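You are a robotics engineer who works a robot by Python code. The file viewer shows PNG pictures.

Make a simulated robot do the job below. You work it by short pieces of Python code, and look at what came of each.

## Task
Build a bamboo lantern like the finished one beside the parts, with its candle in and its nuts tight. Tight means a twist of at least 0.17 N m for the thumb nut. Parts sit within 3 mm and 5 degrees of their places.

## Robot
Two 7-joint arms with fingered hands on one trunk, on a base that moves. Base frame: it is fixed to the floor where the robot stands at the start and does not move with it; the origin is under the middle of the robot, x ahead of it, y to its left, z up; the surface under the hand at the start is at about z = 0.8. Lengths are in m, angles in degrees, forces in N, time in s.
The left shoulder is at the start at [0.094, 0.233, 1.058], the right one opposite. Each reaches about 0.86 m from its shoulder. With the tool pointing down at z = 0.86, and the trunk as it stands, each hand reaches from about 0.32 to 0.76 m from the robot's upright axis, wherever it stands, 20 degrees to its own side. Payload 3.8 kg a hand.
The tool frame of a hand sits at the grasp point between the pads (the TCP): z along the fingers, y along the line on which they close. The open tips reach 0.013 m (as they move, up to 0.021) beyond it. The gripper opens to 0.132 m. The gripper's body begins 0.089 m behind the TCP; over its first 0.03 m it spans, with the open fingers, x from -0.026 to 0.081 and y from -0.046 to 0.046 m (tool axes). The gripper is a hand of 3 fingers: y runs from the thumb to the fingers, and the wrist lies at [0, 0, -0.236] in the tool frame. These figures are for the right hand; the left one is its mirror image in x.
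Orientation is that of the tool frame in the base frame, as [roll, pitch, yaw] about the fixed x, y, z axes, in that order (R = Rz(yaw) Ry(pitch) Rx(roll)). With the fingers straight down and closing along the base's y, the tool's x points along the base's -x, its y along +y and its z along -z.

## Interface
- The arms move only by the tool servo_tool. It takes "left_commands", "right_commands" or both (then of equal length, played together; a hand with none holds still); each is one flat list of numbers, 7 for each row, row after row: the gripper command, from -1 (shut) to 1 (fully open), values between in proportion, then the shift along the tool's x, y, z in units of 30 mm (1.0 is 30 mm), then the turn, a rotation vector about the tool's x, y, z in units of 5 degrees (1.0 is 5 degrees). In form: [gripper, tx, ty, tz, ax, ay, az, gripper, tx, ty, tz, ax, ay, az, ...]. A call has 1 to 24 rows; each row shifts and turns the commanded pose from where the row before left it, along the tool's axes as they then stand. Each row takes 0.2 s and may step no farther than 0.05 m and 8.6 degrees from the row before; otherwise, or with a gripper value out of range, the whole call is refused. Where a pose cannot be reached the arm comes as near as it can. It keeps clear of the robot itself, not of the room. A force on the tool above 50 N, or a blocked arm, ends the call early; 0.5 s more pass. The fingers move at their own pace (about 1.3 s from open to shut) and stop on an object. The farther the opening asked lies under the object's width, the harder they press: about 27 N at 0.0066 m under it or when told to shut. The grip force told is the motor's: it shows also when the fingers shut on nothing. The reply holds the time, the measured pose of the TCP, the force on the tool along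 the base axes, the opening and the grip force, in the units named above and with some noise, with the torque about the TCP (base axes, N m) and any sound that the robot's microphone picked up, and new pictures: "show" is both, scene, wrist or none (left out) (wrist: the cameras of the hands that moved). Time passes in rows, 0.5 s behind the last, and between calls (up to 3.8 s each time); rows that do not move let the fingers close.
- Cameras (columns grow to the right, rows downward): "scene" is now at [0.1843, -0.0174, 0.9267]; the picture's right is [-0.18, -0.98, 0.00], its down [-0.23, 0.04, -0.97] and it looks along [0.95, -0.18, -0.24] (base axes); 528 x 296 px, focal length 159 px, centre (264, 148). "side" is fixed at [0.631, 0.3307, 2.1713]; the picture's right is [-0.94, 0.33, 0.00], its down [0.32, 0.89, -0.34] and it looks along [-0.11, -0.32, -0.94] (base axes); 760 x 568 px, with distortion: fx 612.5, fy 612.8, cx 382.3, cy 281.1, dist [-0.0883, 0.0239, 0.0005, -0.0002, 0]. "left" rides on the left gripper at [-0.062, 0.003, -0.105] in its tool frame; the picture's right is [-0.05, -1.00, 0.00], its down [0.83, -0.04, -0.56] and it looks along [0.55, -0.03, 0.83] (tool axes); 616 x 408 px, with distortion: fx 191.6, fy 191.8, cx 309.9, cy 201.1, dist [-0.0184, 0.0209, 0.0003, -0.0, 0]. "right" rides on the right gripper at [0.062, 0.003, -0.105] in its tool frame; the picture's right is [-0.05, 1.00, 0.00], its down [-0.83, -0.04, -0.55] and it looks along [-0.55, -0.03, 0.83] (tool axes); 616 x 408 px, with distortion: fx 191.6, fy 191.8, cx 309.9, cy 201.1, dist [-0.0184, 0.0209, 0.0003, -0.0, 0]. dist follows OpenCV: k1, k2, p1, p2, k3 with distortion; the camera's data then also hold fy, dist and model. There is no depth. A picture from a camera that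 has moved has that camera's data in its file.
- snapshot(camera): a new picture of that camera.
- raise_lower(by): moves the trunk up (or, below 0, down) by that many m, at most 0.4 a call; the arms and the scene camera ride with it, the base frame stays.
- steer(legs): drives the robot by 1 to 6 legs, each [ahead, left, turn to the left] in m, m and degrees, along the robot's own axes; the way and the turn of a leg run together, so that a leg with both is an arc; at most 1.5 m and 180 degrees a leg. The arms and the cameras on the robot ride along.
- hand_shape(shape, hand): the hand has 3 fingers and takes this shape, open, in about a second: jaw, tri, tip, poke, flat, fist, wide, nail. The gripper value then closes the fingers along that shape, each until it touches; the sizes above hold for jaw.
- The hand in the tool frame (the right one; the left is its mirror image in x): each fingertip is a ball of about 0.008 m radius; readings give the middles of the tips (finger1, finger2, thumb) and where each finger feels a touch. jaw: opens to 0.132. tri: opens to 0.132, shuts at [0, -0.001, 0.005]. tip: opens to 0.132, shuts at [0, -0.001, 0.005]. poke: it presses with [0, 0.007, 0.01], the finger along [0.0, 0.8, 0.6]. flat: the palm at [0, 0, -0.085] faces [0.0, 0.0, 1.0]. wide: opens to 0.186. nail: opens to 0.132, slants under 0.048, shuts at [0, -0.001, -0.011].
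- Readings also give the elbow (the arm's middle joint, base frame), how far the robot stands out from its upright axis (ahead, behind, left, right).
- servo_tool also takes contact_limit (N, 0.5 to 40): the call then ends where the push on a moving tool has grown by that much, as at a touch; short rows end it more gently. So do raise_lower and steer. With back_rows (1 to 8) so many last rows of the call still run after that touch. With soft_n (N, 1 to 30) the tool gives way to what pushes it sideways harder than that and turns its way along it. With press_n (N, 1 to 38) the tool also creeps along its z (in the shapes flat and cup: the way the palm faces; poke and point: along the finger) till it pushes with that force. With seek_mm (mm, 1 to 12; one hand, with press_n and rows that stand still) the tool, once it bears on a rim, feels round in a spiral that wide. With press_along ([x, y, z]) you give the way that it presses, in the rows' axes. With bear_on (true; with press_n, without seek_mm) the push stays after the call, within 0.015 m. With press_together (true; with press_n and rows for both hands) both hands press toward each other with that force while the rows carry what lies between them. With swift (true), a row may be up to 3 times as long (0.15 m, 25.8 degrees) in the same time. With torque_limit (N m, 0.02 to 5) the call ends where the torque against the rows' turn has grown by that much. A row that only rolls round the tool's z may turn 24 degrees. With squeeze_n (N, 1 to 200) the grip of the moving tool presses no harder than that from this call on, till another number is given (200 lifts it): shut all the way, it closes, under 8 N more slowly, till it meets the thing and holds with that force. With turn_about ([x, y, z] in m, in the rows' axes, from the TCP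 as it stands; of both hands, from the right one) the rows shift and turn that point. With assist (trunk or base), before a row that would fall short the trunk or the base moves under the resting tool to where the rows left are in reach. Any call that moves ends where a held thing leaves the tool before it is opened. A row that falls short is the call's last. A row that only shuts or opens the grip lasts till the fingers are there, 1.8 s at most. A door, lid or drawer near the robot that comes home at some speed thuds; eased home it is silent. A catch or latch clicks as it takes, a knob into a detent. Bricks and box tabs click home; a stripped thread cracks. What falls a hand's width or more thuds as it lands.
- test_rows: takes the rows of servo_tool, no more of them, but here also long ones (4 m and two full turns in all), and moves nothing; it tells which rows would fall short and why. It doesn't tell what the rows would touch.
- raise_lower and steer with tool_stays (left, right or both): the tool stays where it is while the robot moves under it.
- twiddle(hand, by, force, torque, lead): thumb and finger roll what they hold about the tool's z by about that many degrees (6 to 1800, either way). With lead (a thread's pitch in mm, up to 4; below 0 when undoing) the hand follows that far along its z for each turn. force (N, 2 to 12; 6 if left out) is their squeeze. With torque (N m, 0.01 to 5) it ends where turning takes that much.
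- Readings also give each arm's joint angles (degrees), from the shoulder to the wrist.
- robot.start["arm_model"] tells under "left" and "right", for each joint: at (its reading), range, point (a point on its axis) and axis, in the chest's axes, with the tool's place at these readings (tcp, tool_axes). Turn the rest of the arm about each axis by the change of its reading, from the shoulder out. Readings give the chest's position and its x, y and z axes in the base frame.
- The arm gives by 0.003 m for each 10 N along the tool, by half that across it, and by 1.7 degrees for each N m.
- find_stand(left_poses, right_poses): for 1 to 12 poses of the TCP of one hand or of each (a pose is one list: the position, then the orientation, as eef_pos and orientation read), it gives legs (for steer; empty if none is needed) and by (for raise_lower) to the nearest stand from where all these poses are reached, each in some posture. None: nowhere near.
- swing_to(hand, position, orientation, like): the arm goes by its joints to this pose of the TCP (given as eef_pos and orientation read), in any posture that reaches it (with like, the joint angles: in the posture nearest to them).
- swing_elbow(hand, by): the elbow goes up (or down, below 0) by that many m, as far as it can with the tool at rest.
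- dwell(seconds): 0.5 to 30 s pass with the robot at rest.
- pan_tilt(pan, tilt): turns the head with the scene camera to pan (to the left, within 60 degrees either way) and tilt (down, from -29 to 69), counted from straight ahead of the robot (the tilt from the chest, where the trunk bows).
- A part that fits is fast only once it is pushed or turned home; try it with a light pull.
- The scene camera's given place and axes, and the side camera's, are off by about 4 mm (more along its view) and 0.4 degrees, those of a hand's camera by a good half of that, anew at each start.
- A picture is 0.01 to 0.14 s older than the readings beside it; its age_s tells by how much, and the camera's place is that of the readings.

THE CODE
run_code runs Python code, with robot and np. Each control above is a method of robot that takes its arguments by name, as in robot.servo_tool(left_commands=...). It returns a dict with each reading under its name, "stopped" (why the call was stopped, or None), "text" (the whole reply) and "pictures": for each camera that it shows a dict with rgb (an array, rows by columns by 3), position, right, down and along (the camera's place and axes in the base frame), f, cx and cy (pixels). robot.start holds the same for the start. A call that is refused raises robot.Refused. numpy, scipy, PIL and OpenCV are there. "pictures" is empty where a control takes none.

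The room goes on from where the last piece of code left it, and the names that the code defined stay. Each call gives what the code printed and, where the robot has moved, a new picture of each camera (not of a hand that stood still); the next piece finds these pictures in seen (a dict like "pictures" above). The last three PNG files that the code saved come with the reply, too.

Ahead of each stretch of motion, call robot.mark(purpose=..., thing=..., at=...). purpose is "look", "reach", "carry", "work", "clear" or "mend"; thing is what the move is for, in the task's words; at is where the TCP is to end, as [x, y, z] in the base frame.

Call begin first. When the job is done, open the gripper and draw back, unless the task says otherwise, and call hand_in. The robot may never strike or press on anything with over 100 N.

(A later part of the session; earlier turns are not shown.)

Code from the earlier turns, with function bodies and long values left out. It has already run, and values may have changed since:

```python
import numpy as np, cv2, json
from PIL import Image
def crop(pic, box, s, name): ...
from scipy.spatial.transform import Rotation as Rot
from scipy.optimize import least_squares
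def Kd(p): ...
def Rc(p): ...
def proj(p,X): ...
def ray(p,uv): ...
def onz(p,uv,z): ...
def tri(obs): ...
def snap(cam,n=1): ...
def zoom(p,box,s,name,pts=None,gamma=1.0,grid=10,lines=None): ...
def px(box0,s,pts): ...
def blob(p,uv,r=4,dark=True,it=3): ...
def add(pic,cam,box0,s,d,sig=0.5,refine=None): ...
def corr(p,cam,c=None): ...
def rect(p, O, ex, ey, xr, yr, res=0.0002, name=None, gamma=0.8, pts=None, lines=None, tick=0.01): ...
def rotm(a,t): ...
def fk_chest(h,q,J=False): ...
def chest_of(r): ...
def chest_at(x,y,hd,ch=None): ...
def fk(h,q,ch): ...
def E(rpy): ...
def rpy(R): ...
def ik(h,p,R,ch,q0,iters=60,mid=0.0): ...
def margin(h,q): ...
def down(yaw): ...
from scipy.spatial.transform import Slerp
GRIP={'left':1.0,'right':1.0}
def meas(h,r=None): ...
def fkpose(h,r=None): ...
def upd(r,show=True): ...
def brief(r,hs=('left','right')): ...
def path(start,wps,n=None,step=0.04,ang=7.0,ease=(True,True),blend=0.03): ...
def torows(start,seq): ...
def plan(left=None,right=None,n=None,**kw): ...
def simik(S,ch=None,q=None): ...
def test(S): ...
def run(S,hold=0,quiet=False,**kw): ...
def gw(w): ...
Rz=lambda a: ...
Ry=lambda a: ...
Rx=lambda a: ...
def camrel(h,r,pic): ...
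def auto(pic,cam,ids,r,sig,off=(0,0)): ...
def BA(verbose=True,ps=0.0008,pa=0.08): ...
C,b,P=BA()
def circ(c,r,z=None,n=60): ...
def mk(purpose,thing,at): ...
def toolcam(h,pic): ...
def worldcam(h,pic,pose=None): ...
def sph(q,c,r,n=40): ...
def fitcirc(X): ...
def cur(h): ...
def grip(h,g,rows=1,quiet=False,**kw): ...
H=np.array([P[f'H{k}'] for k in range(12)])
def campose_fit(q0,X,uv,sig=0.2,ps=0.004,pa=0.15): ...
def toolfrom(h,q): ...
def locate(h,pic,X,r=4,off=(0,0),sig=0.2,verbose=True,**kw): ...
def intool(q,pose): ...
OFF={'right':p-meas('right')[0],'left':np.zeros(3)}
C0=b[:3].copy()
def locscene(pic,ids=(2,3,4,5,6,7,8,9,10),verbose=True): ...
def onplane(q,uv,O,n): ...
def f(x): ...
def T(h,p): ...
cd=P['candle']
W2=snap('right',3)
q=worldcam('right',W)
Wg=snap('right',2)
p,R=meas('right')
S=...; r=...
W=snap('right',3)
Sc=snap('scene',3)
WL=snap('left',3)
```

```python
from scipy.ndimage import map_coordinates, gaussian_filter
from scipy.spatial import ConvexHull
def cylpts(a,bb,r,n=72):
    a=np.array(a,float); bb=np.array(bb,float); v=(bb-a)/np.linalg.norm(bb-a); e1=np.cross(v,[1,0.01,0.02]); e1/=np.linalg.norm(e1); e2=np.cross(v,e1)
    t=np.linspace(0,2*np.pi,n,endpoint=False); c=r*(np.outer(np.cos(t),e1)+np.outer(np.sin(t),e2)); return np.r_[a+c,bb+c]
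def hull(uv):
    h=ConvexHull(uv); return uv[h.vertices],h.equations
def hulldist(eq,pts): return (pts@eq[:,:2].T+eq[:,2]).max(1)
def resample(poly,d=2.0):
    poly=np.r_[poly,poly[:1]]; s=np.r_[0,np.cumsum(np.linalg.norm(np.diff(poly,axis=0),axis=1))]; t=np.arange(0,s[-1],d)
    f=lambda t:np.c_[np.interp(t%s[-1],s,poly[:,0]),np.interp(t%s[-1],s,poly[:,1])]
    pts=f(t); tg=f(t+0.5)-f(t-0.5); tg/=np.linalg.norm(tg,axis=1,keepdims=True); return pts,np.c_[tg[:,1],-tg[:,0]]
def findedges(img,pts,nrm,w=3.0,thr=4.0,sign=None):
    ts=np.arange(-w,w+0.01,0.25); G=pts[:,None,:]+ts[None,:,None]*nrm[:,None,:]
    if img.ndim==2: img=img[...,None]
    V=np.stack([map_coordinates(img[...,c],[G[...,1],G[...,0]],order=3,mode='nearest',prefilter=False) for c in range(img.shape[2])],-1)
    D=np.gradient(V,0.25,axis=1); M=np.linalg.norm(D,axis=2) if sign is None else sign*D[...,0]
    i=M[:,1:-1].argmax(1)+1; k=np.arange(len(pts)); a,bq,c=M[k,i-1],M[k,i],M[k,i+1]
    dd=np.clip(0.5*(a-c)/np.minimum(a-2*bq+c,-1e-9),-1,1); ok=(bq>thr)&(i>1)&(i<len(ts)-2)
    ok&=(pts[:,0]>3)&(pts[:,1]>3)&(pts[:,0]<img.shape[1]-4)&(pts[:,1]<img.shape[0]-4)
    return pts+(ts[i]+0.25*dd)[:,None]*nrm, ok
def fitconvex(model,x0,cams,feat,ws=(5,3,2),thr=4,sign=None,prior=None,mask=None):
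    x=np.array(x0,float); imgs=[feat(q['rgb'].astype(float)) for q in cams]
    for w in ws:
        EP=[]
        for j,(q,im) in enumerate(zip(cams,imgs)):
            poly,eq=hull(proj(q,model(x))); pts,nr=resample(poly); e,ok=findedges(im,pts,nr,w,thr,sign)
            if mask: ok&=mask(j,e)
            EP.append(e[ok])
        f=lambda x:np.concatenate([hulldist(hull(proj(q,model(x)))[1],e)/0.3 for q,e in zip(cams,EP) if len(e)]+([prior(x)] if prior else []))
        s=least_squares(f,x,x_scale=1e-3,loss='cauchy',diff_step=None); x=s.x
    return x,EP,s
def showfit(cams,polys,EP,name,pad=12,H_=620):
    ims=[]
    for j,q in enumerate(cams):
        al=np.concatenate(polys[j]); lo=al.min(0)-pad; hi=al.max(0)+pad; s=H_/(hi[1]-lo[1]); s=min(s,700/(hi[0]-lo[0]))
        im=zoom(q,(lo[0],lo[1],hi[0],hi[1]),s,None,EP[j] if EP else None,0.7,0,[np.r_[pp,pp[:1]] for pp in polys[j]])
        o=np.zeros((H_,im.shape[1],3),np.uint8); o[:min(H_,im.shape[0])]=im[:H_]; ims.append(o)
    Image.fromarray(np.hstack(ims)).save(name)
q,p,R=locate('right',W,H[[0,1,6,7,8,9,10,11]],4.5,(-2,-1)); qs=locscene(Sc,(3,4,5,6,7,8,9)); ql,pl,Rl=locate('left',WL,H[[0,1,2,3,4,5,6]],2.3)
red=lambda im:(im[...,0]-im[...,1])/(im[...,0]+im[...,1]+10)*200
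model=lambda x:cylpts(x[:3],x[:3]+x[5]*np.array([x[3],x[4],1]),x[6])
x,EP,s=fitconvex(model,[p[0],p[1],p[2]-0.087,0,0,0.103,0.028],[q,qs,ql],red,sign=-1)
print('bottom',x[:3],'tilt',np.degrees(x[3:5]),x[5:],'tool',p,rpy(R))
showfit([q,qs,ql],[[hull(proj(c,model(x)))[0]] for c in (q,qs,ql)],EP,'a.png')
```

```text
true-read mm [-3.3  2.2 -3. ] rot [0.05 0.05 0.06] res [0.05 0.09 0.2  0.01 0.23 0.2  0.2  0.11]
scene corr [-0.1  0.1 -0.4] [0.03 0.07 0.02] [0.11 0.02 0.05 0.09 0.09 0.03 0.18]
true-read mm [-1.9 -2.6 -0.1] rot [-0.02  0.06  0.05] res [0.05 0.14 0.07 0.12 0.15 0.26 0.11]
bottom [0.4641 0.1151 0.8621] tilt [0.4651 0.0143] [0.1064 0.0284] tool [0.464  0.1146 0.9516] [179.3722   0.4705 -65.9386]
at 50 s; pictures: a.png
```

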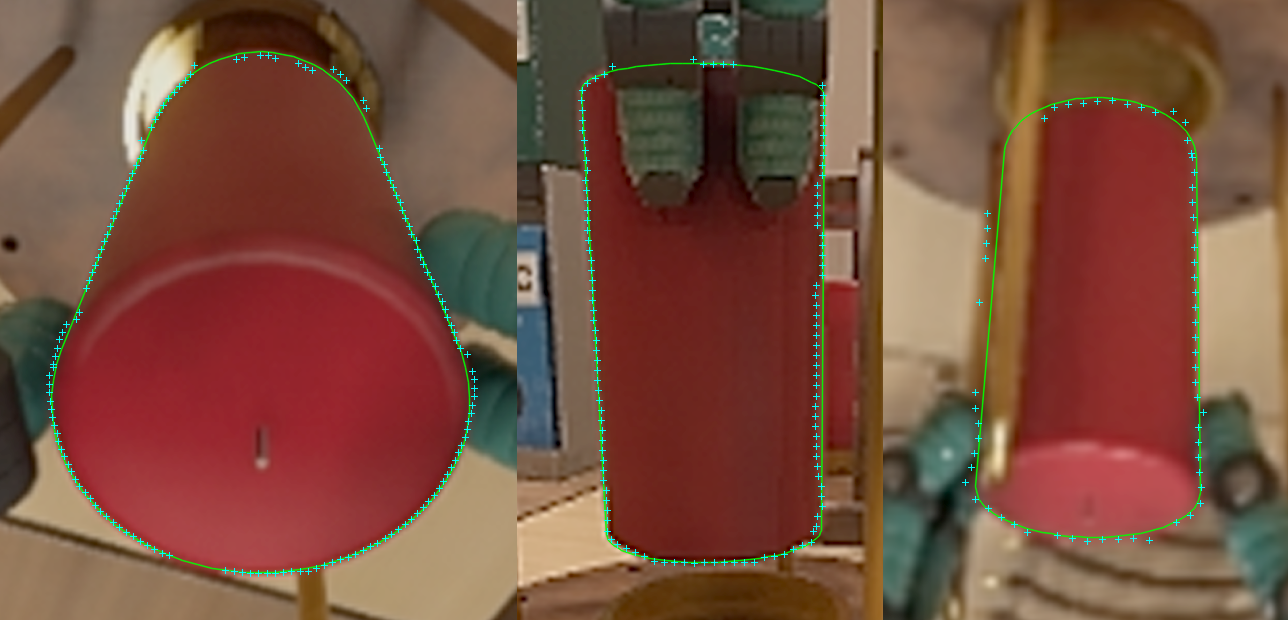

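```python
pm,Rm=meas('right')
tgt=pm+np.array([0.4655-x[0],0.1138-x[1],0])
Rt=Ry(-0.45)@Rm
tgt[0]-=0.0007
S=plan(right=[(tgt+[0,0,-0.02],Rt),(tgt+[0,0,-0.05],Rt)],step=0.008)
r=run(S,contact_limit=10)
W=snap('right',3); Sc=snap('scene',3); WL=snap('left',3)
q,p,R=locate('right',W,H[[0,1,6,7,8,9,10,11]],5,(-2,-1)); qs=locscene(Sc,(3,4,5,6,7,8,9)); ql,pl,Rl=locate('left',WL,H[[0,1,2,3,4,5,6]],2.3)
x,EP,s=fitconvex(model,[p[0],p[1],p[2]-0.0895,0,0,0.1064,0.0284],[q,qs,ql],red,sign=-1,prior=lambda x:[(x[5]-0.1064)/1e-5,(x[6]-0.0284)/1e-4])
print('bottom',x[:3],'tilt',np.degrees(x[3:5]),x[5:],'tool',p,rpy(R))
zoom(qs,(210,155,295,210),14,'a.png',lines=[proj(qs,circ(C0,0.035,0.8365))],gamma=0.6)
```

```text
t 52.4 stopped: stopped in row 9 (right hand): the force on the tool changed by as much as was asked; the commanded pose now lies on the row's line, as far along as the tool got
  right [0.4676, 0.1094, 0.9127] [179.9, -0.2, -66.0] F [0.0, 0.7, 0.0] T [0.0, 0.04, 0.03] w 0.0495 g 19.7 q [133.0, 54.4, -81.9, 118.6, -71.3, 84.0, 98.0]
  | right_touch: [[0.0095, 0.0237, 0.0052], [-0.0107, 0.0273, 0.0053], [-0.001, -0.0296, 0.0037]]
  | right joints allow a turn about the tool's z of: [90.0, -270.0]
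  | stopped in row 9 (right hand): the force on the tool changed by as much as was asked; the commanded pose now lies on the row's line, as far along as the tool got
true-read mm [-3.   1.5 -1.9] rot [0.09 0.02 0.06] res [0.01 0.24 2.65 0.11 0.3  0.36 0.11 0.03]
scene corr [-0.   0.1 -0.1] [0.02 0.02 0.01] [0.1  0.07 0.06 0.08 0.04 0.02 0.05]
true-read mm [-1.7 -2.3 -0. ] rot [-0.05  0.09  0.08] res [0.03 0.11 0.09 0.12 0.13 0.22 0.03]
bottom [0.4644 0.11   0.821 ] tilt [0.5055 1.1075] [0.1064 0.0287] tool [0.4646 0.1109 0.9108] [179.9142  -0.1098 -65.9364]
at 52 s; pictures: scene, right, side, a.png
```

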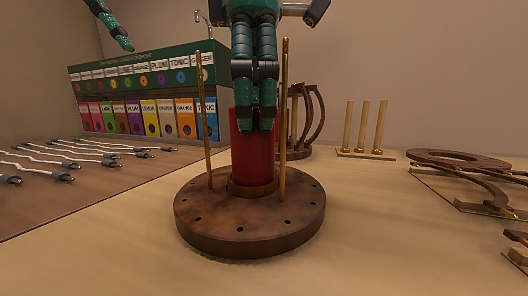

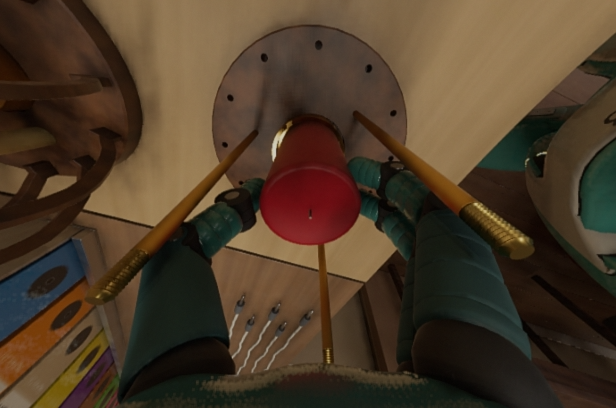

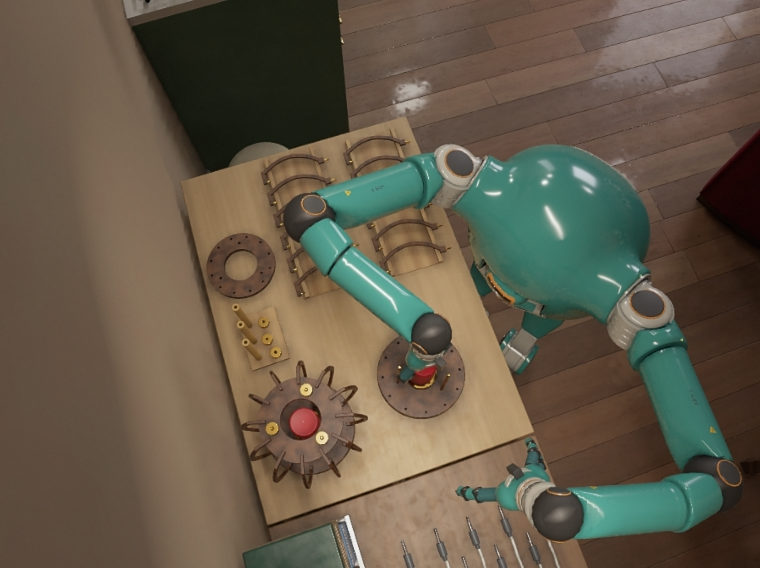

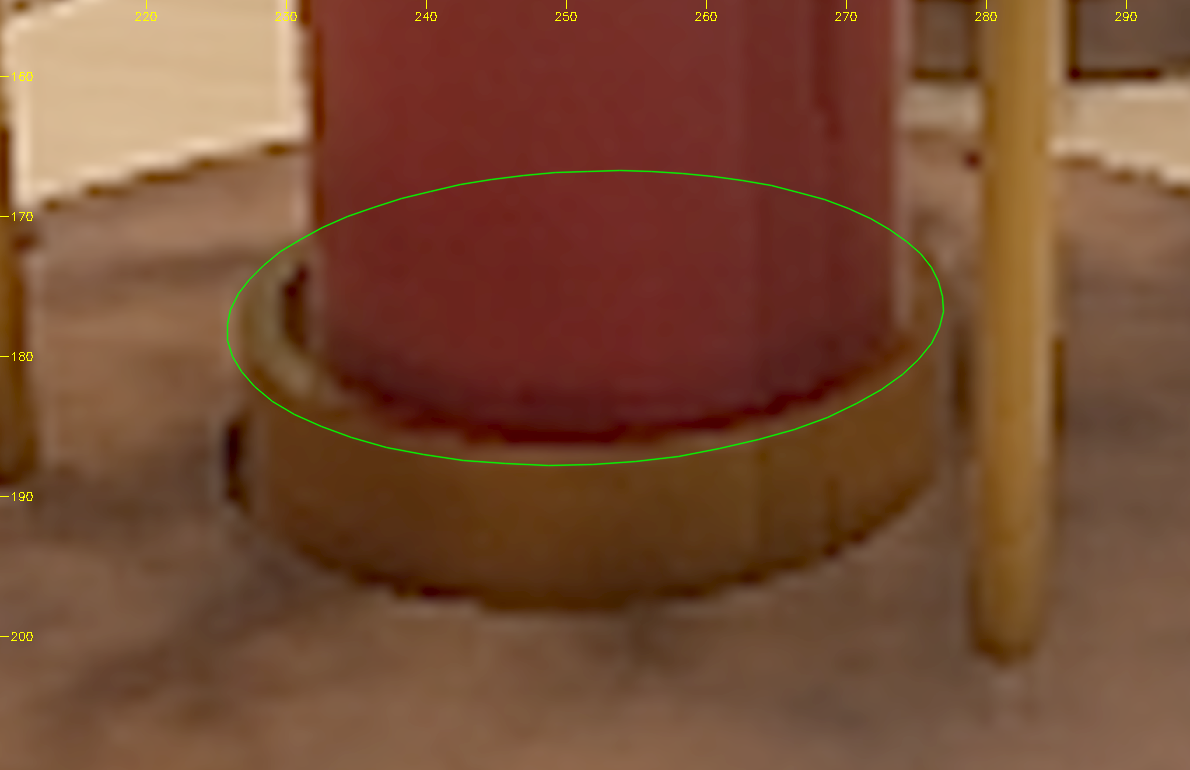

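```python
def shift(h,d,n=3,rot=None,**kw):
    p,R=meas(h); d=np.array(d,float); R2=R if rot is None else rot@R
    sl=Slerp([0,1],Rot.from_matrix([R,R2]))
    S={h:[(p+d*(k+1)/n,sl((k+1)/n).as_matrix(),GRIP[h]) for k in range(n)]}
    return run(S,**kw)
def meascandle():
    W=snap('right',3); Sc=snap('scene',3); WL=snap('left',3)
    q,p,R=locate('right',W,H[[0,1,7,8,9,10,11]],5,(-2,-1),verbose=False); qs=locscene(Sc,(3,4,5,6,7,8,9),False); ql,pl,Rl=locate('left',WL,H[[0,1,2,3,4,5,6]],2.3,verbose=False)
    x,EP,s=fitconvex(model,[p[0],p[1],0.822,0,0,0.1064,0.0284],[q,qs,ql],red,sign=-1,prior=lambda x:[(x[5]-0.1064)/1e-5,(x[6]-0.0284)/1e-4])
    print('bottom-C0 mm',((x[:3]-C0)*1e3).round(1),'tilt',np.degrees(x[3:5]).round(2),'tool',p,rpy(R)); return x,q,qs,ql,EP
r=shift('right',[0.0007,0.0035,0.0015],3,Rx(0.6)@Ry(-0.3))
x,q,qs,ql,EP=meascandle()
```

```text
t 53.2 stopped: None
  right [0.4676, 0.113, 0.9132] [-179.7, 0.3, -65.9] F [1.1, -0.1, -2.3] T [-0.01, 0.01, -0.01] w 0.0495 g 19.8 q [133.1, 54.1, -81.8, 118.4, -71.8, 83.7, 98.1]
  | right_touch: [[0.0089, 0.0234, 0.0046], [-0.0103, 0.0266, 0.0052], [-0.0015, -0.0302, 0.0036]]
  | right joints allow a turn about the tool's z of: [90.0, -270.0]
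bottom-C0 mm [ 1.6  3.8 -1.7] tilt [-0.26 -1.41] tool [0.4652 0.1149 0.9112] [-179.6894    0.3541  -65.9487]
at 53 s; pictures: scene, right, side
```

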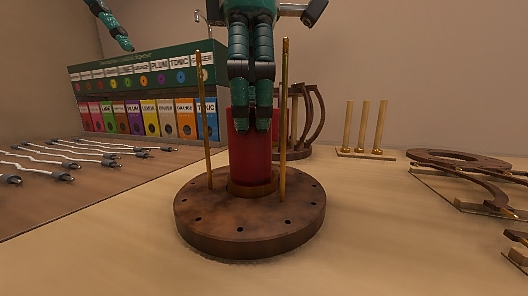

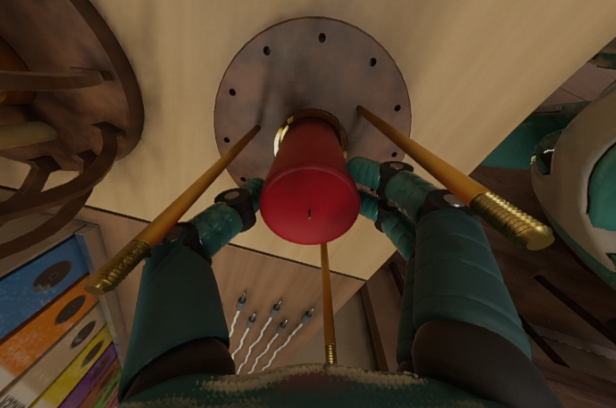

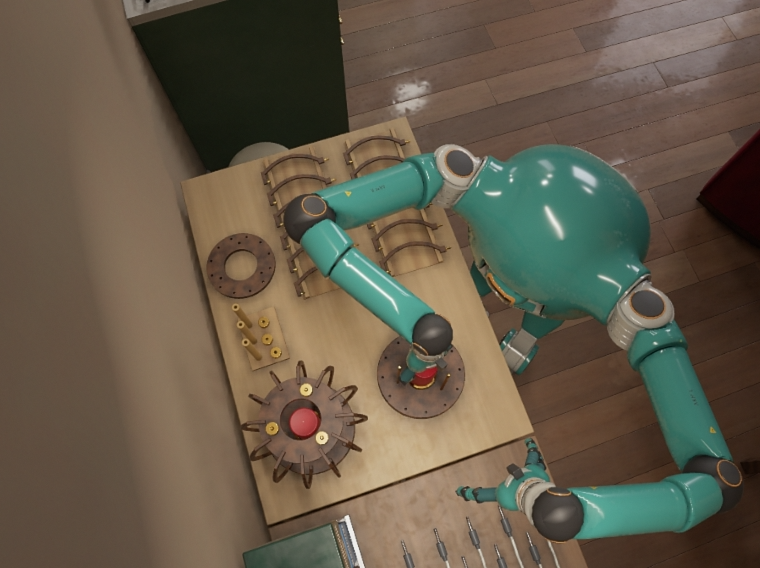

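```python
showfit([q,qs,ql],[[hull(proj(c,model(x)))[0]] for c in (q,qs,ql)],EP,'a.png')
R_=E([179.3722,0.4705,-65.9386]); p_=np.array([0.464,0.1146,0.9516])
bot=R_.T@(np.array([0.4641,0.1151,0.8621])-p_); ax=R_.T@np.array([np.radians(0.465),np.radians(0.014),1]); print(bot,ax)
for pp,RR in (([0.4646,0.1109,0.9108],[179.9142,-0.1098,-65.9364]),([0.4652,0.1149,0.9112],[-179.6894,0.3541,-65.9487])):
    B_=pp+E(RR)@bot; a_=E(RR)@ax; print((B_-C0)*1e3,np.degrees(a_[:2]))
x2=np.r_[B_,a_[:2],0.1064,0.0284]
showfit([q,qs,ql],[[hull(proj(c,model(x2)))[0]] for c in (q,qs,ql)],None,'b.png')
```

```text
[ 0.0003 -0.0013  0.0895] [-0.0051  0.0034 -1.    ]
[ 0.7632 -3.0808 -2.1673] [-0.2665  0.3229]
[ 1.6333  1.8329 -1.7583] [-0.4394 -0.2622]
at 53 s; pictures: a.png, b.png
```

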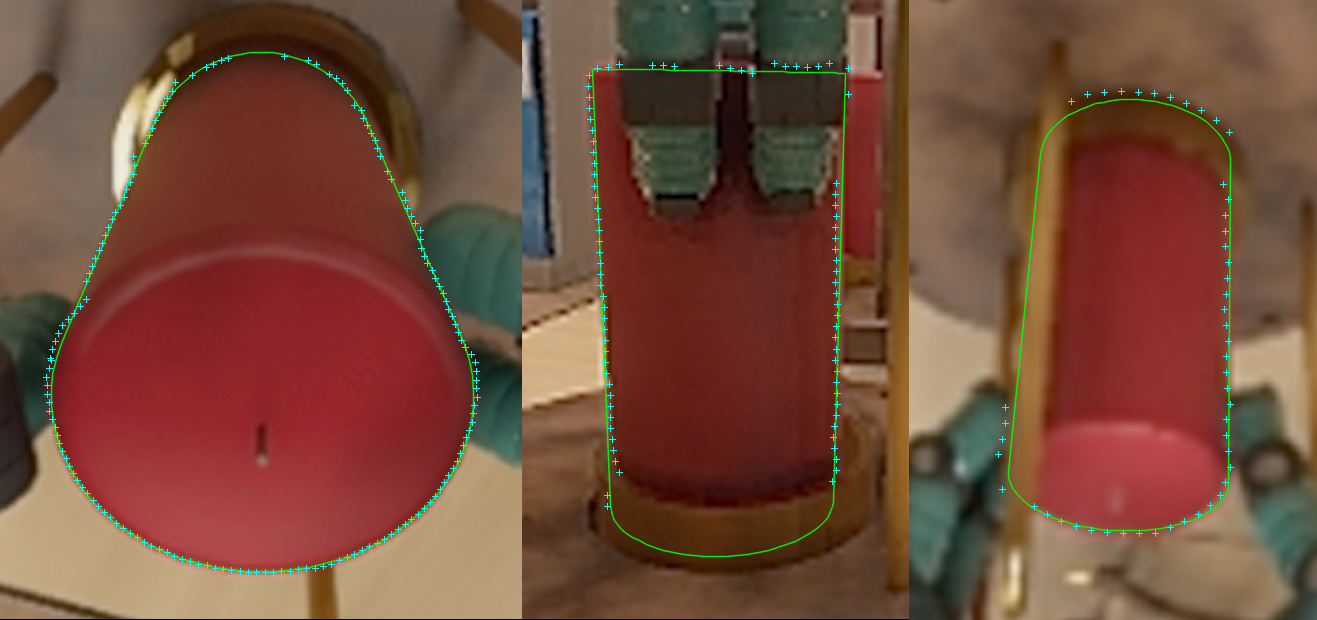

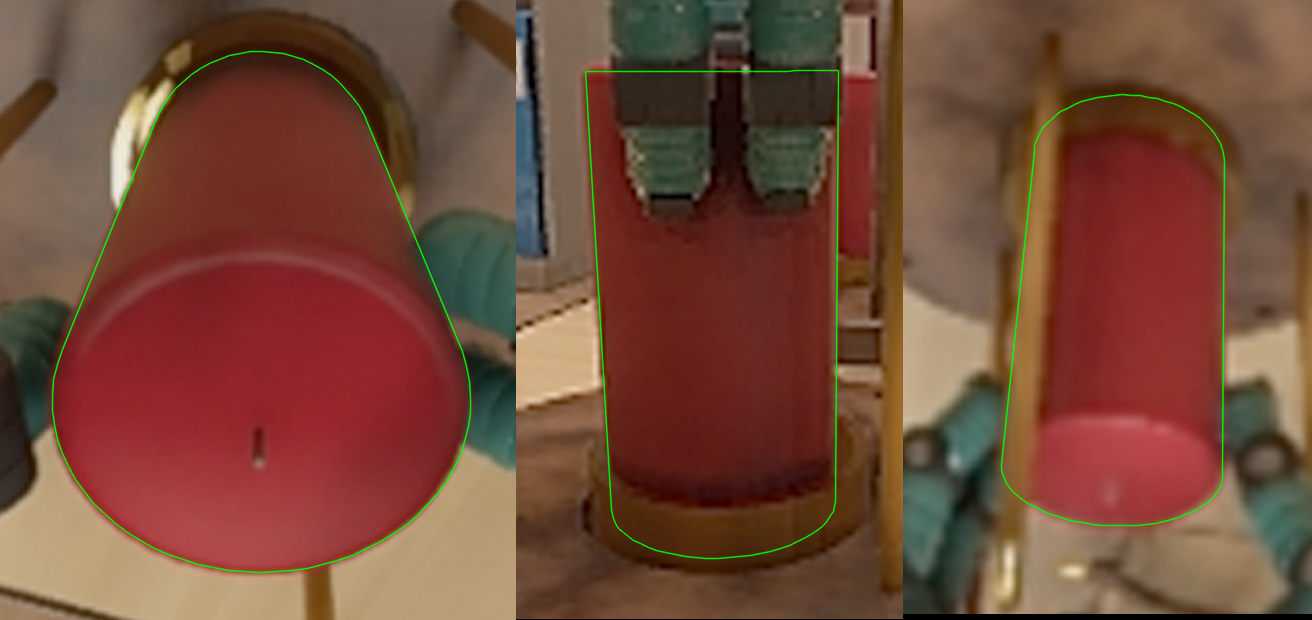

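```python
r=shift('right',[-0.0011,-0.0014,-0.0012],3,contact_limit=5)
W=snap('right',3); q,p,R=locate('right',W,H[[0,1,7,8,9,10,11]],5,(-2,-1))
B_=p+R@bot; print((B_-C0)*1e3,np.degrees((R@ax)[:2]))
```

```text
t 54.1 stopped: None
  right [0.4681, 0.1125, 0.9136] [-179.6, 0.3, -66.0] F [0.6, 0.5, 1.0] T [-0.03, -0.01, 0.02] w 0.0494 g 20.7 q [133.0, 54.2, -81.8, 118.8, -71.9, 83.6, 98.4]
  | right_touch: [[0.0093, 0.0249, 0.0054], [-0.0106, 0.0266, 0.0047], [-0.0007, -0.0293, 0.0036]]
  | right joints allow a turn about the tool's z of: [90.0, -270.0]
true-read mm [-3.7  1.6 -2.9] rot [ 0.09 -0.02  0.  ] res [0.2  0.2  0.05 0.27 0.09 0.19 0.04]
[ 1.0461  1.1184 -2.2159] [-0.561  -0.3349]
at 54 s; pictures: scene, side
```

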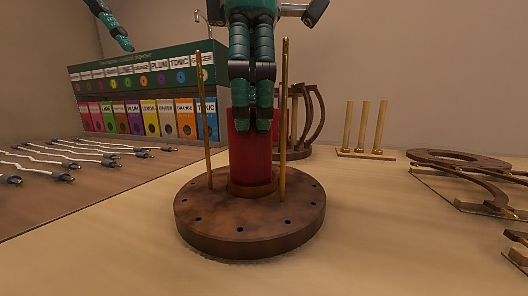

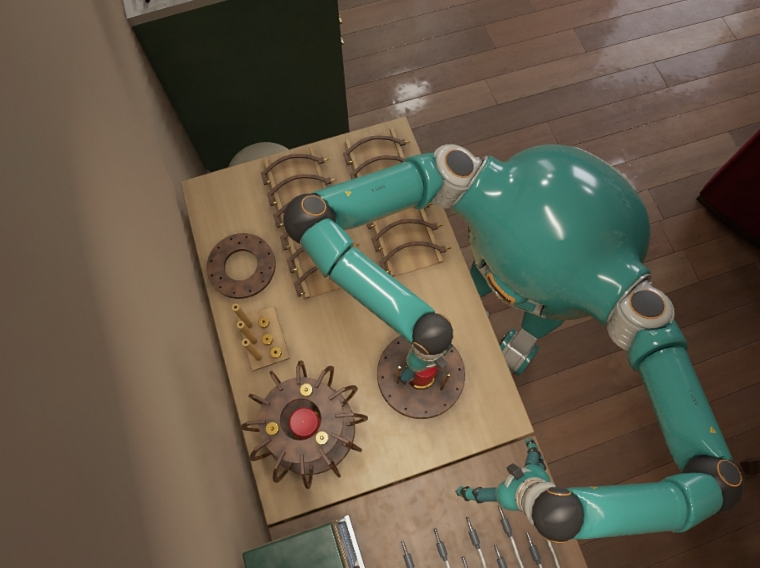

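```python
mk('clear','candle',[C0[0],C0[1],1.04])
r=grip('right',gw(0.075),quiet=True)
mk('reach','first sleeve',[P['S0'][0],P['S0'][1],0.94])
S=plan(right=[(T('right',[C0[0],C0[1],1.045]),down(294),gw(0.075)),(T('right',[0.70,-0.07,1.04]),down(280),gw(0.045)),(T('right',[P['S0'][0],P['S0'][1],0.985]),down(272),gw(0.034))],step=0.032,blend=0.035); t=test(S)
r=run(S,hold=1)
W=snap('right',3); Sc=snap('scene',3); WL=snap('left',3); Sd=snap('side',3)
q=worldcam('right',W,(meas('right')[0]+OFF['right'],meas('right')[1]))
zoom(q,(220,60,400,260),5,'b.png',proj(q,[P[k] for k in ('S0','S1','S2','nut0')]),gamma=0.7)
qs=locscene(Sc,(3,4,5,6,7,8,9)); ql,pl,Rl=locate('left',WL,H[[0,1,2,3,4,5,6]],2.3); qd=corr(Sd,'side')
x2=np.r_[C0[:2],0.8215,0,0,0.1064,0.0284]
showfit([qs,ql,qd],[[hull(proj(c,model(x2)))[0],proj(c,circ(C0,0.035,0.8365))] for c in (qs,ql,qd)],None,'a.png')
```

```text
test: every row is in reach
right fingertips at the last pose, as now bent (base frame): [[0.754, -0.142, 0.983], [0.753, -0.118, 0.983], [0.846, -0.127, 0.985]]
t 60.1 stopped: None
  right [0.7965, -0.1276, 0.9874] [-179.6, 0.2, -88.2] F [-0.1, 1.4, 0.6] T [-0.01, -0.01, 0.02] w 0.0343 g 0.0 q [126.5, 85.4, -81.1, 75.3, -76.5, 102.1, 47.4]
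  | right joints allow a turn about the tool's z of: [120.0, -220.0]
scene corr [-0.1 -0.  -0.2] [0.   0.04 0.02] [0.09 0.05 0.12 0.12 0.06 0.05 0.07]
true-read mm [-1.7 -2.7 -0.4] rot [-0.04  0.08  0.08] res [0.04 0.14 0.06 0.11 0.13 0.23 0.04]
at 60 s; pictures: scene, right, side, b.png, a.png
```

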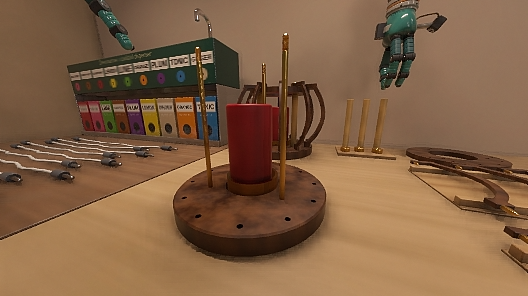

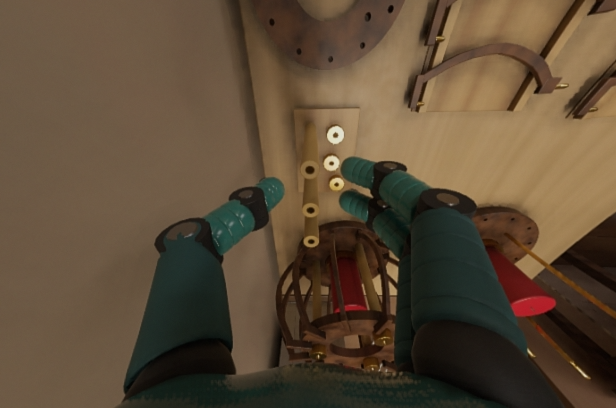

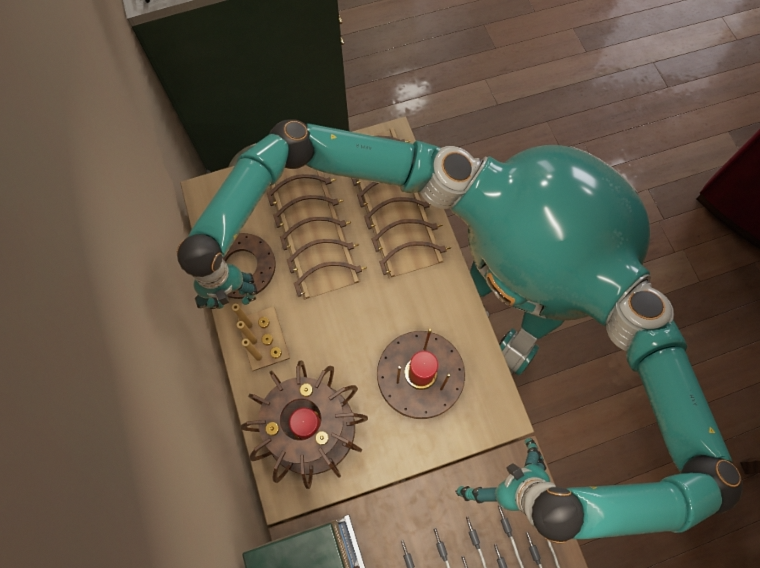

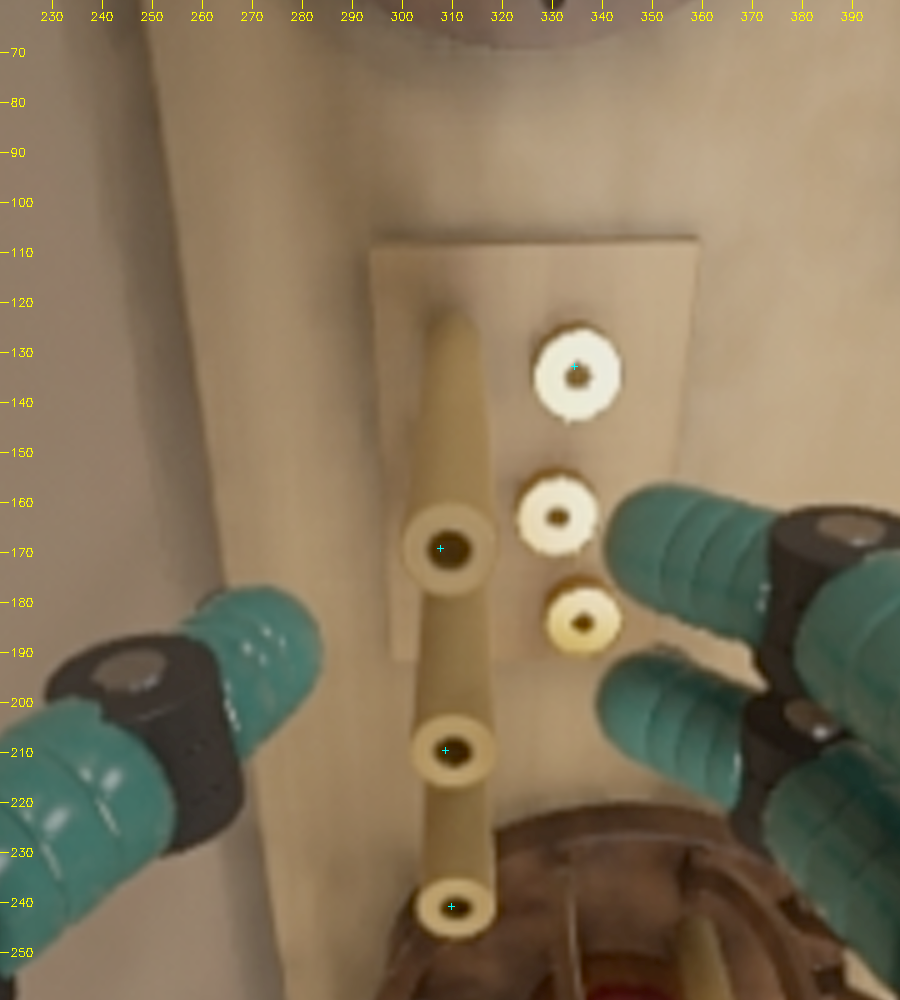

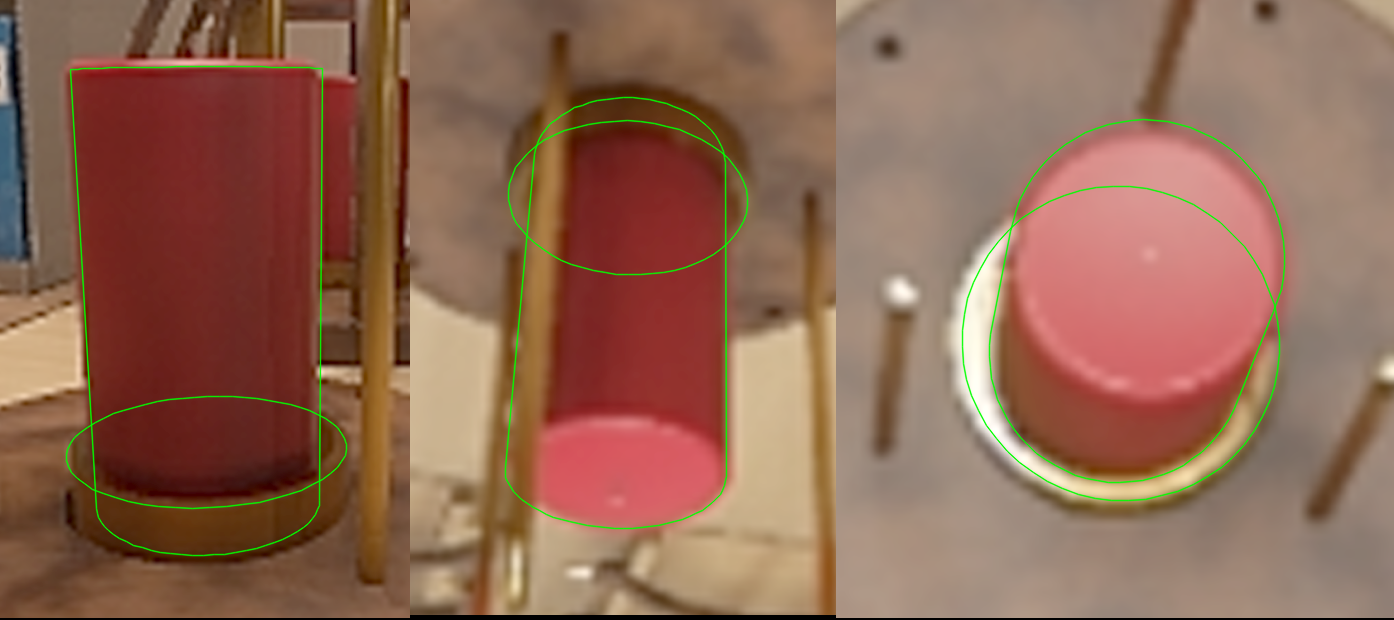

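```python
def seen_at(h,pic,X,r,dark=True):
    """position (reading frame) of a dark blob expected at true position X"""
    q=worldcam(h,pic); Xr=np.array(X)-OFF[h]; uv=blob(pic,proj(q,Xr)[0],r,dark,it=6); return onz(q,uv,Xr[2])[0]
s0=seen_at('right',W,P['S0'],6); print(s0, [seen_at('right',W,P[k],5)+OFF['right']-P[k] for k in ('S0','S1','S2')])
qn=worldcam('right',W); NUT=[onz(qn,blob(W,u,4),0.8175-OFF['right'][2])[0] for u in px((220,60),5,[(577,375),(557,517),(583,622)])]; print(NUT)
Rg=down(272)
S=plan(right=[(s0+[0,0,-0.009]-0.0025*Rg[:,1],Rg,gw(0.026))],step=0.016)
r=run(S,hold=1)
W=snap('right',2); print('sleeve top in tool',Rg.T@(onz(worldcam('right',W),blob(W,proj(worldcam('right',W),s0)[0],8,it=6),s0[2])[0]-meas('right')[0]))
```

```text
[ 0.798  -0.127   0.9509] [array([-0.0015,  0.0004,  0.    ]), array([-0.0015,  0.0003,  0.    ]), array([-0.0011,  0.0005,  0.    ])]
[array([ 0.7638, -0.119 ,  0.8195]), array([ 0.7677, -0.0774,  0.8195]), array([ 0.7581, -0.0407,  0.8195])]
t 61.6 stopped: None
  right [0.8011, -0.1269, 0.9419] [-180.0, -0.1, -88.1] F [-0.1, -0.5, 0.2] T [-0.03, 0.0, 0.0] w 0.0253 g 0.1 q [121.2, 85.5, -81.7, 77.2, -76.8, 96.6, 47.5]
  | right joints allow a turn about the tool's z of: [120.0, -220.0]
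sleeve top in tool [ 0.0001  0.0033 -0.009 ]
at 62 s; pictures: scene, right, side
```

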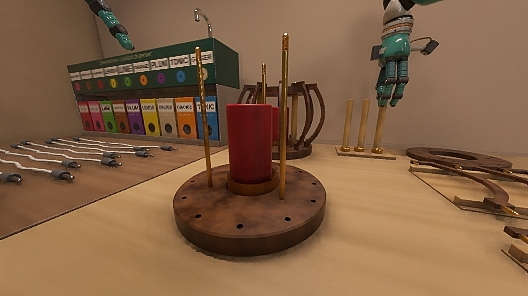

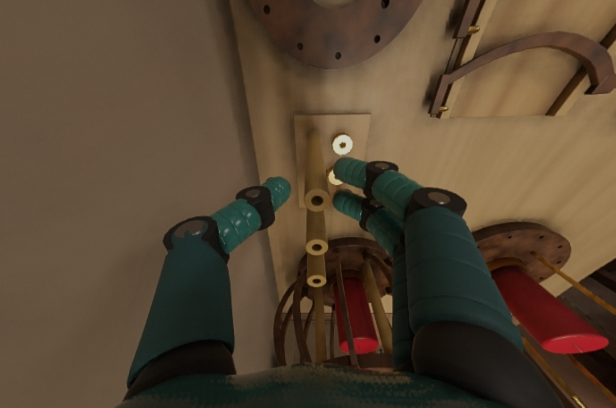

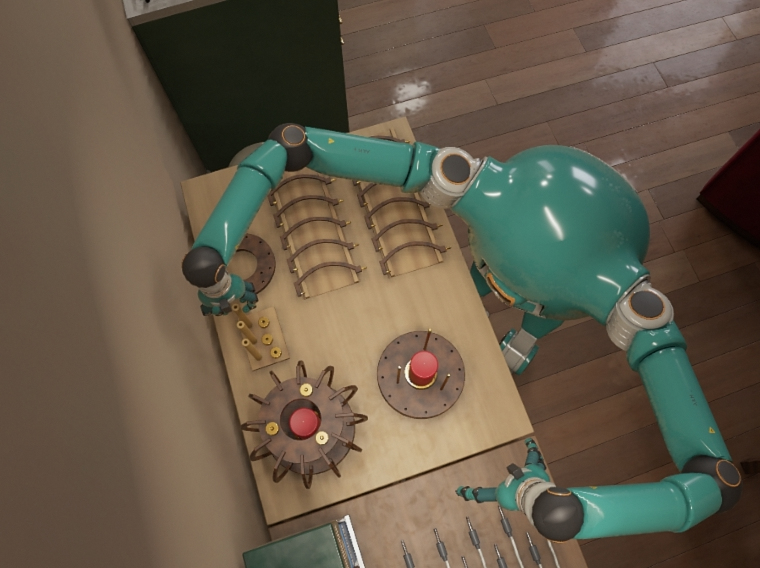

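```python
r=grip('right',-1,squeeze_n=7)
Wg=snap('right',2)
mk('carry','first sleeve',[P['RB'][0],P['RB'][1],0.955])
p,R=meas('right')
S=plan(right=[(p+[0,0,0.04],R)],step=0.012); r=run(S,hold=1); print(r['right_fingertips'])
W=snap('right',2)
Image.fromarray(np.hstack([zoom(Wg,(250,100,390,260),5,None,gamma=0.7),zoom(W,(250,100,390,260),5,None,gamma=0.7)])).save('a.png')
zoom(snap('scene',3),(320,60,440,170),8,'b.png',gamma=0.7)
```

```text
t 62.9 stopped: None
  right [0.8011, -0.1268, 0.9422] [-180.0, -0.1, -88.1] F [-0.7, -0.7, -0.8] T [0.03, 0.0, -0.01] w 0.0032 g 4.9 q [121.3, 85.6, -81.7, 77.2, -76.8, 96.6, 47.5]
  | left_mean force: [0.04, -0.13, 0.13]
  | right_mean force: [0.31, -0.02, 0.2]
  | right_touch: [[0.0061, 0.0031, 0.0048], [-0.0078, 0.0069, 0.0056], [-0.001, -0.0058, 0.0042]]
  | right joints allow a turn about the tool's z of: [120.0, -220.0]
  tips [[0.0116, 0.0071, 0.0049], [-0.0115, 0.0123, 0.0065], [0.0, -0.0131, 0.0037]]
t 64.8 stopped: None
  right [0.8029, -0.1278, 0.9836] [-180.0, -0.1, -88.1] F [-0.1, 0.3, -0.4] T [0.03, -0.01, 0.0] w 0.0036 g 5.1 q [125.0, 84.3, -79.9, 73.3, -77.1, 102.4, 46.2]
  | right_touch: [[0.0058, 0.0039, 0.0049], [-0.0077, 0.0073, 0.0059], [-0.0012, -0.0063, 0.005]]
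  | right joints allow a turn about the tool's z of: [120.0, -220.0]
[[0.0116, 0.0071, 0.0049], [-0.0115, 0.0123, 0.0065], [0.0, -0.0131, 0.0037]]
at 65 s; pictures: scene, right, side, a.png, b.png
```

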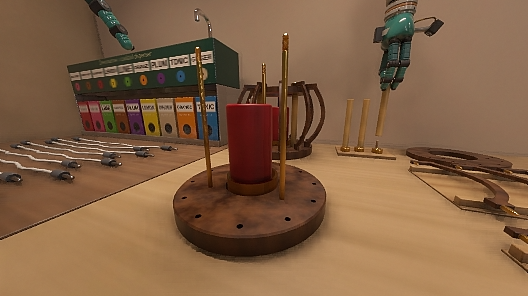

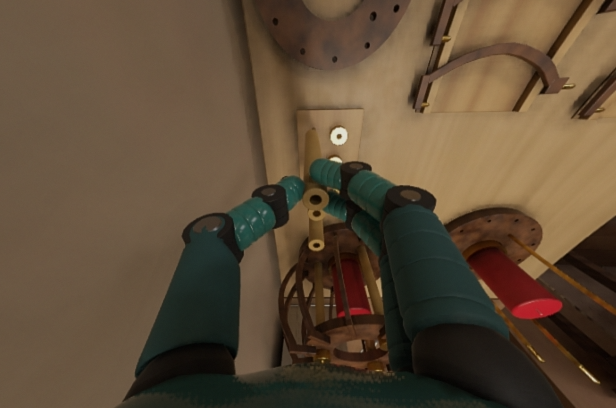

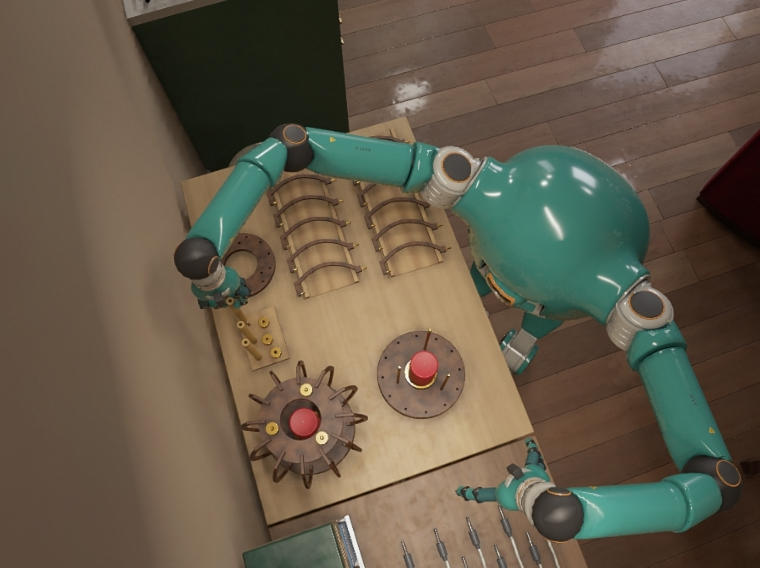

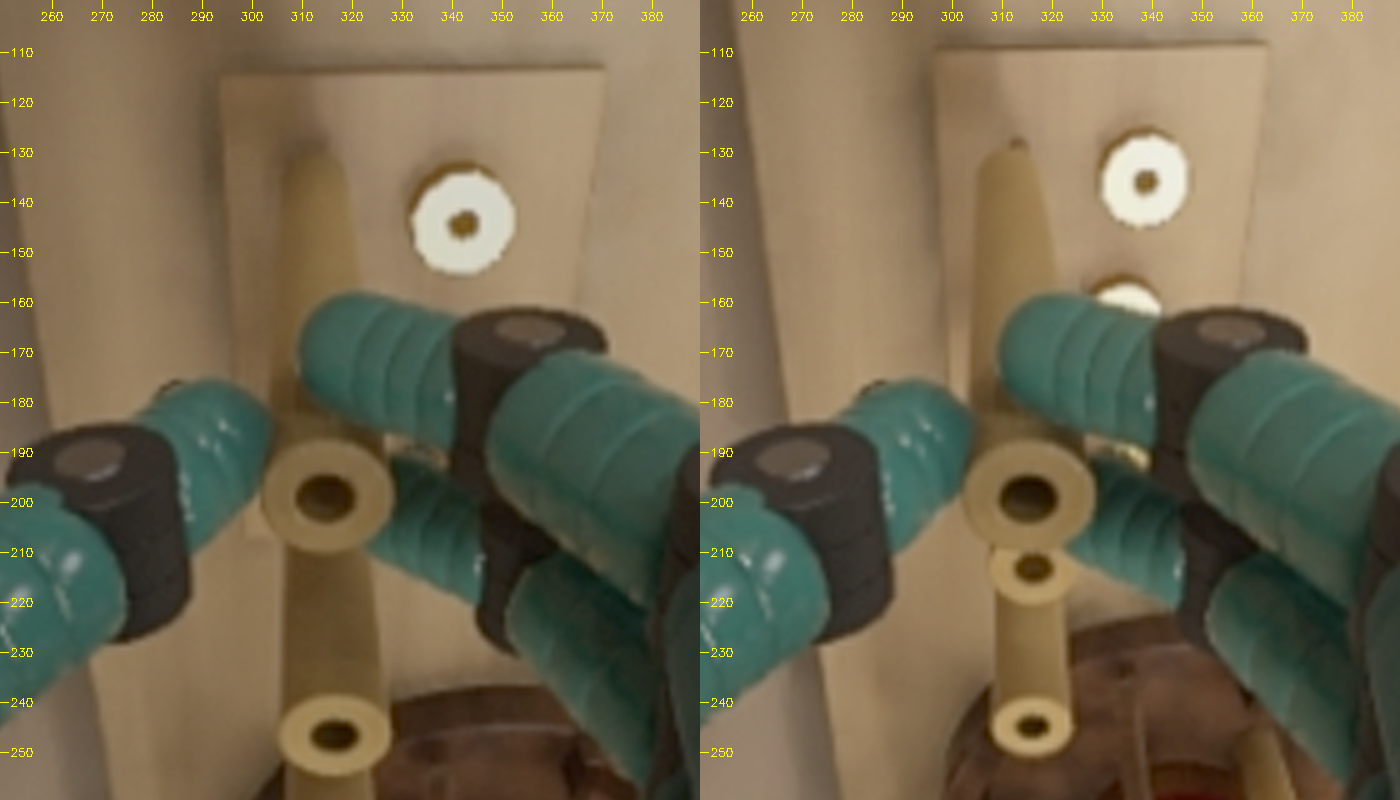

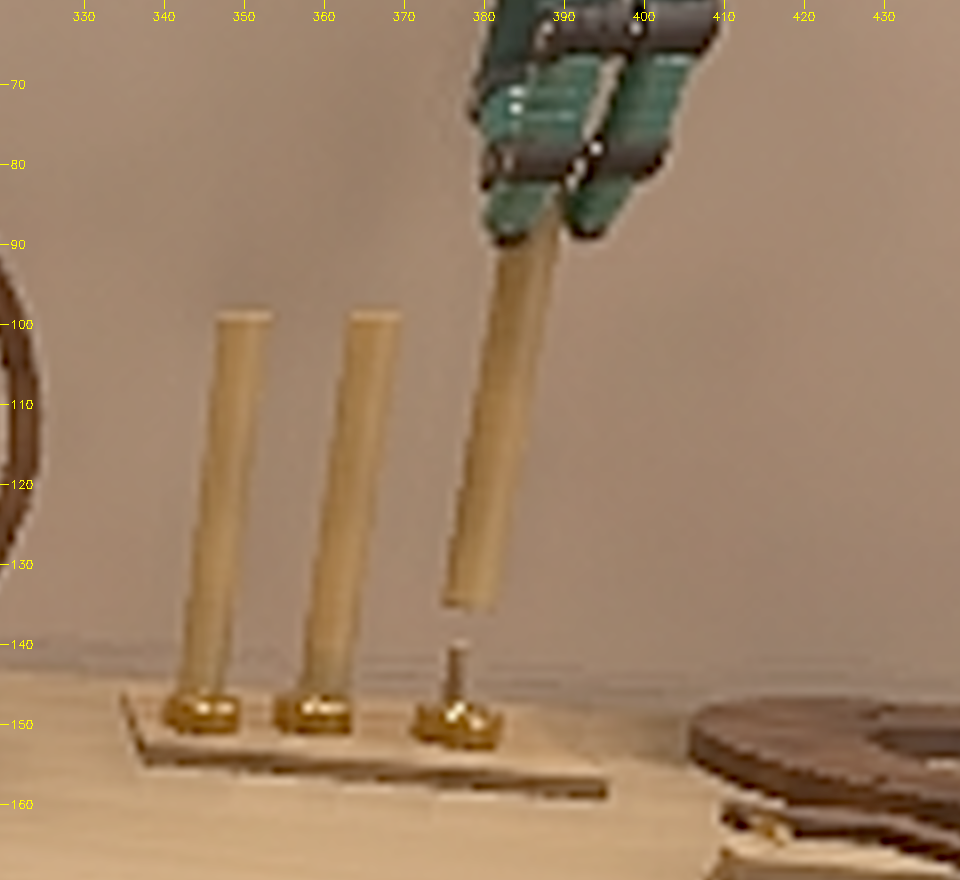

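```python
ang0=np.degrees(b[4])-15
ROD={k:np.r_[C0[:2]+0.056*np.array([np.cos(np.radians(ang0+120*i)),np.sin(np.radians(ang0+120*i))]),0.9893] for i,k in enumerate('ABC')}
def carry_sleeve(k):
    p,R=meas('right'); rod=ROD[k]; mid=0.5*(p+rod); 
    S=plan(right=[(p+[-0.05,0.0,0.06],down(276)),([mid[0]-0.03,mid[1]+0.02,1.15],down(288)),(T('right',[rod[0],rod[1],1.152]),down(298)),(T('right',[rod[0],rod[1],1.131]),down(298))],step=0.028,blend=0.04); t=test(S)
    if 'every row is in reach' in t['text']: return run(S,hold=1)
def views(h='right',ids=(0,1,6,7,8,9,10,11),r=3,n=3,verbose=True):
    W=snap(h,n); Sc=snap('scene',n); WL=snap('left',n)
    q0=worldcam(h,W); off=proj(q0,C0-OFF[h])[0]-proj(q0,C0)[0]
    q,p,R=locate(h,W,H[list(ids)],r,off,verbose=verbose); qs=locscene(Sc,(3,4,5,6,7,8,9),verbose); ql,pl,Rl=locate('left',WL,H[[0,1,2,3,4,5,6]],2.3,verbose=verbose)
    return q,qs,ql,p,R
r=carry_sleeve('B')
q,qs,ql,p,R=views()
```

```text
test: every row is in reach
right fingertips at the last pose, as now bent (base frame): [[0.439, 0.146, 1.129], [0.423, 0.165, 1.128], [0.451, 0.166, 1.13]]
t 69.7 stopped: None
  right [0.4398, 0.1594, 1.1325] [179.8, 0.3, -62.1] F [0.6, -0.6, 0.2] T [0.04, 0.03, 0.01] w 0.0043 g 4.7 q [154.8, 43.8, -74.2, 85.8, -52.1, 105.6, 85.4]
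  | right_touch: [[0.0061, 0.0053, 0.0055], [-0.0077, 0.0074, 0.0062], [0.0005, -0.0048, 0.0039]]
  | right joints allow a turn about the tool's z of: [90.0, -260.0]
true-read mm [-3.3  1.4 -2.3] rot [0.02 0.05 0.05] res [0.09 0.06 0.05 0.08 0.11 0.03 0.23 0.06]
scene corr [ 0.   0.1 -0.2] [0.02 0.02 0.01] [0.14 0.03 0.12 0.09 0.05 0.05 0.12]
true-read mm [-1.8 -2.5 -0.1] rot [-0.05  0.09  0.07] res [0.02 0.08 0.09 0.1  0.16 0.22 0.04]
at 70 s; pictures: scene, right, side
```

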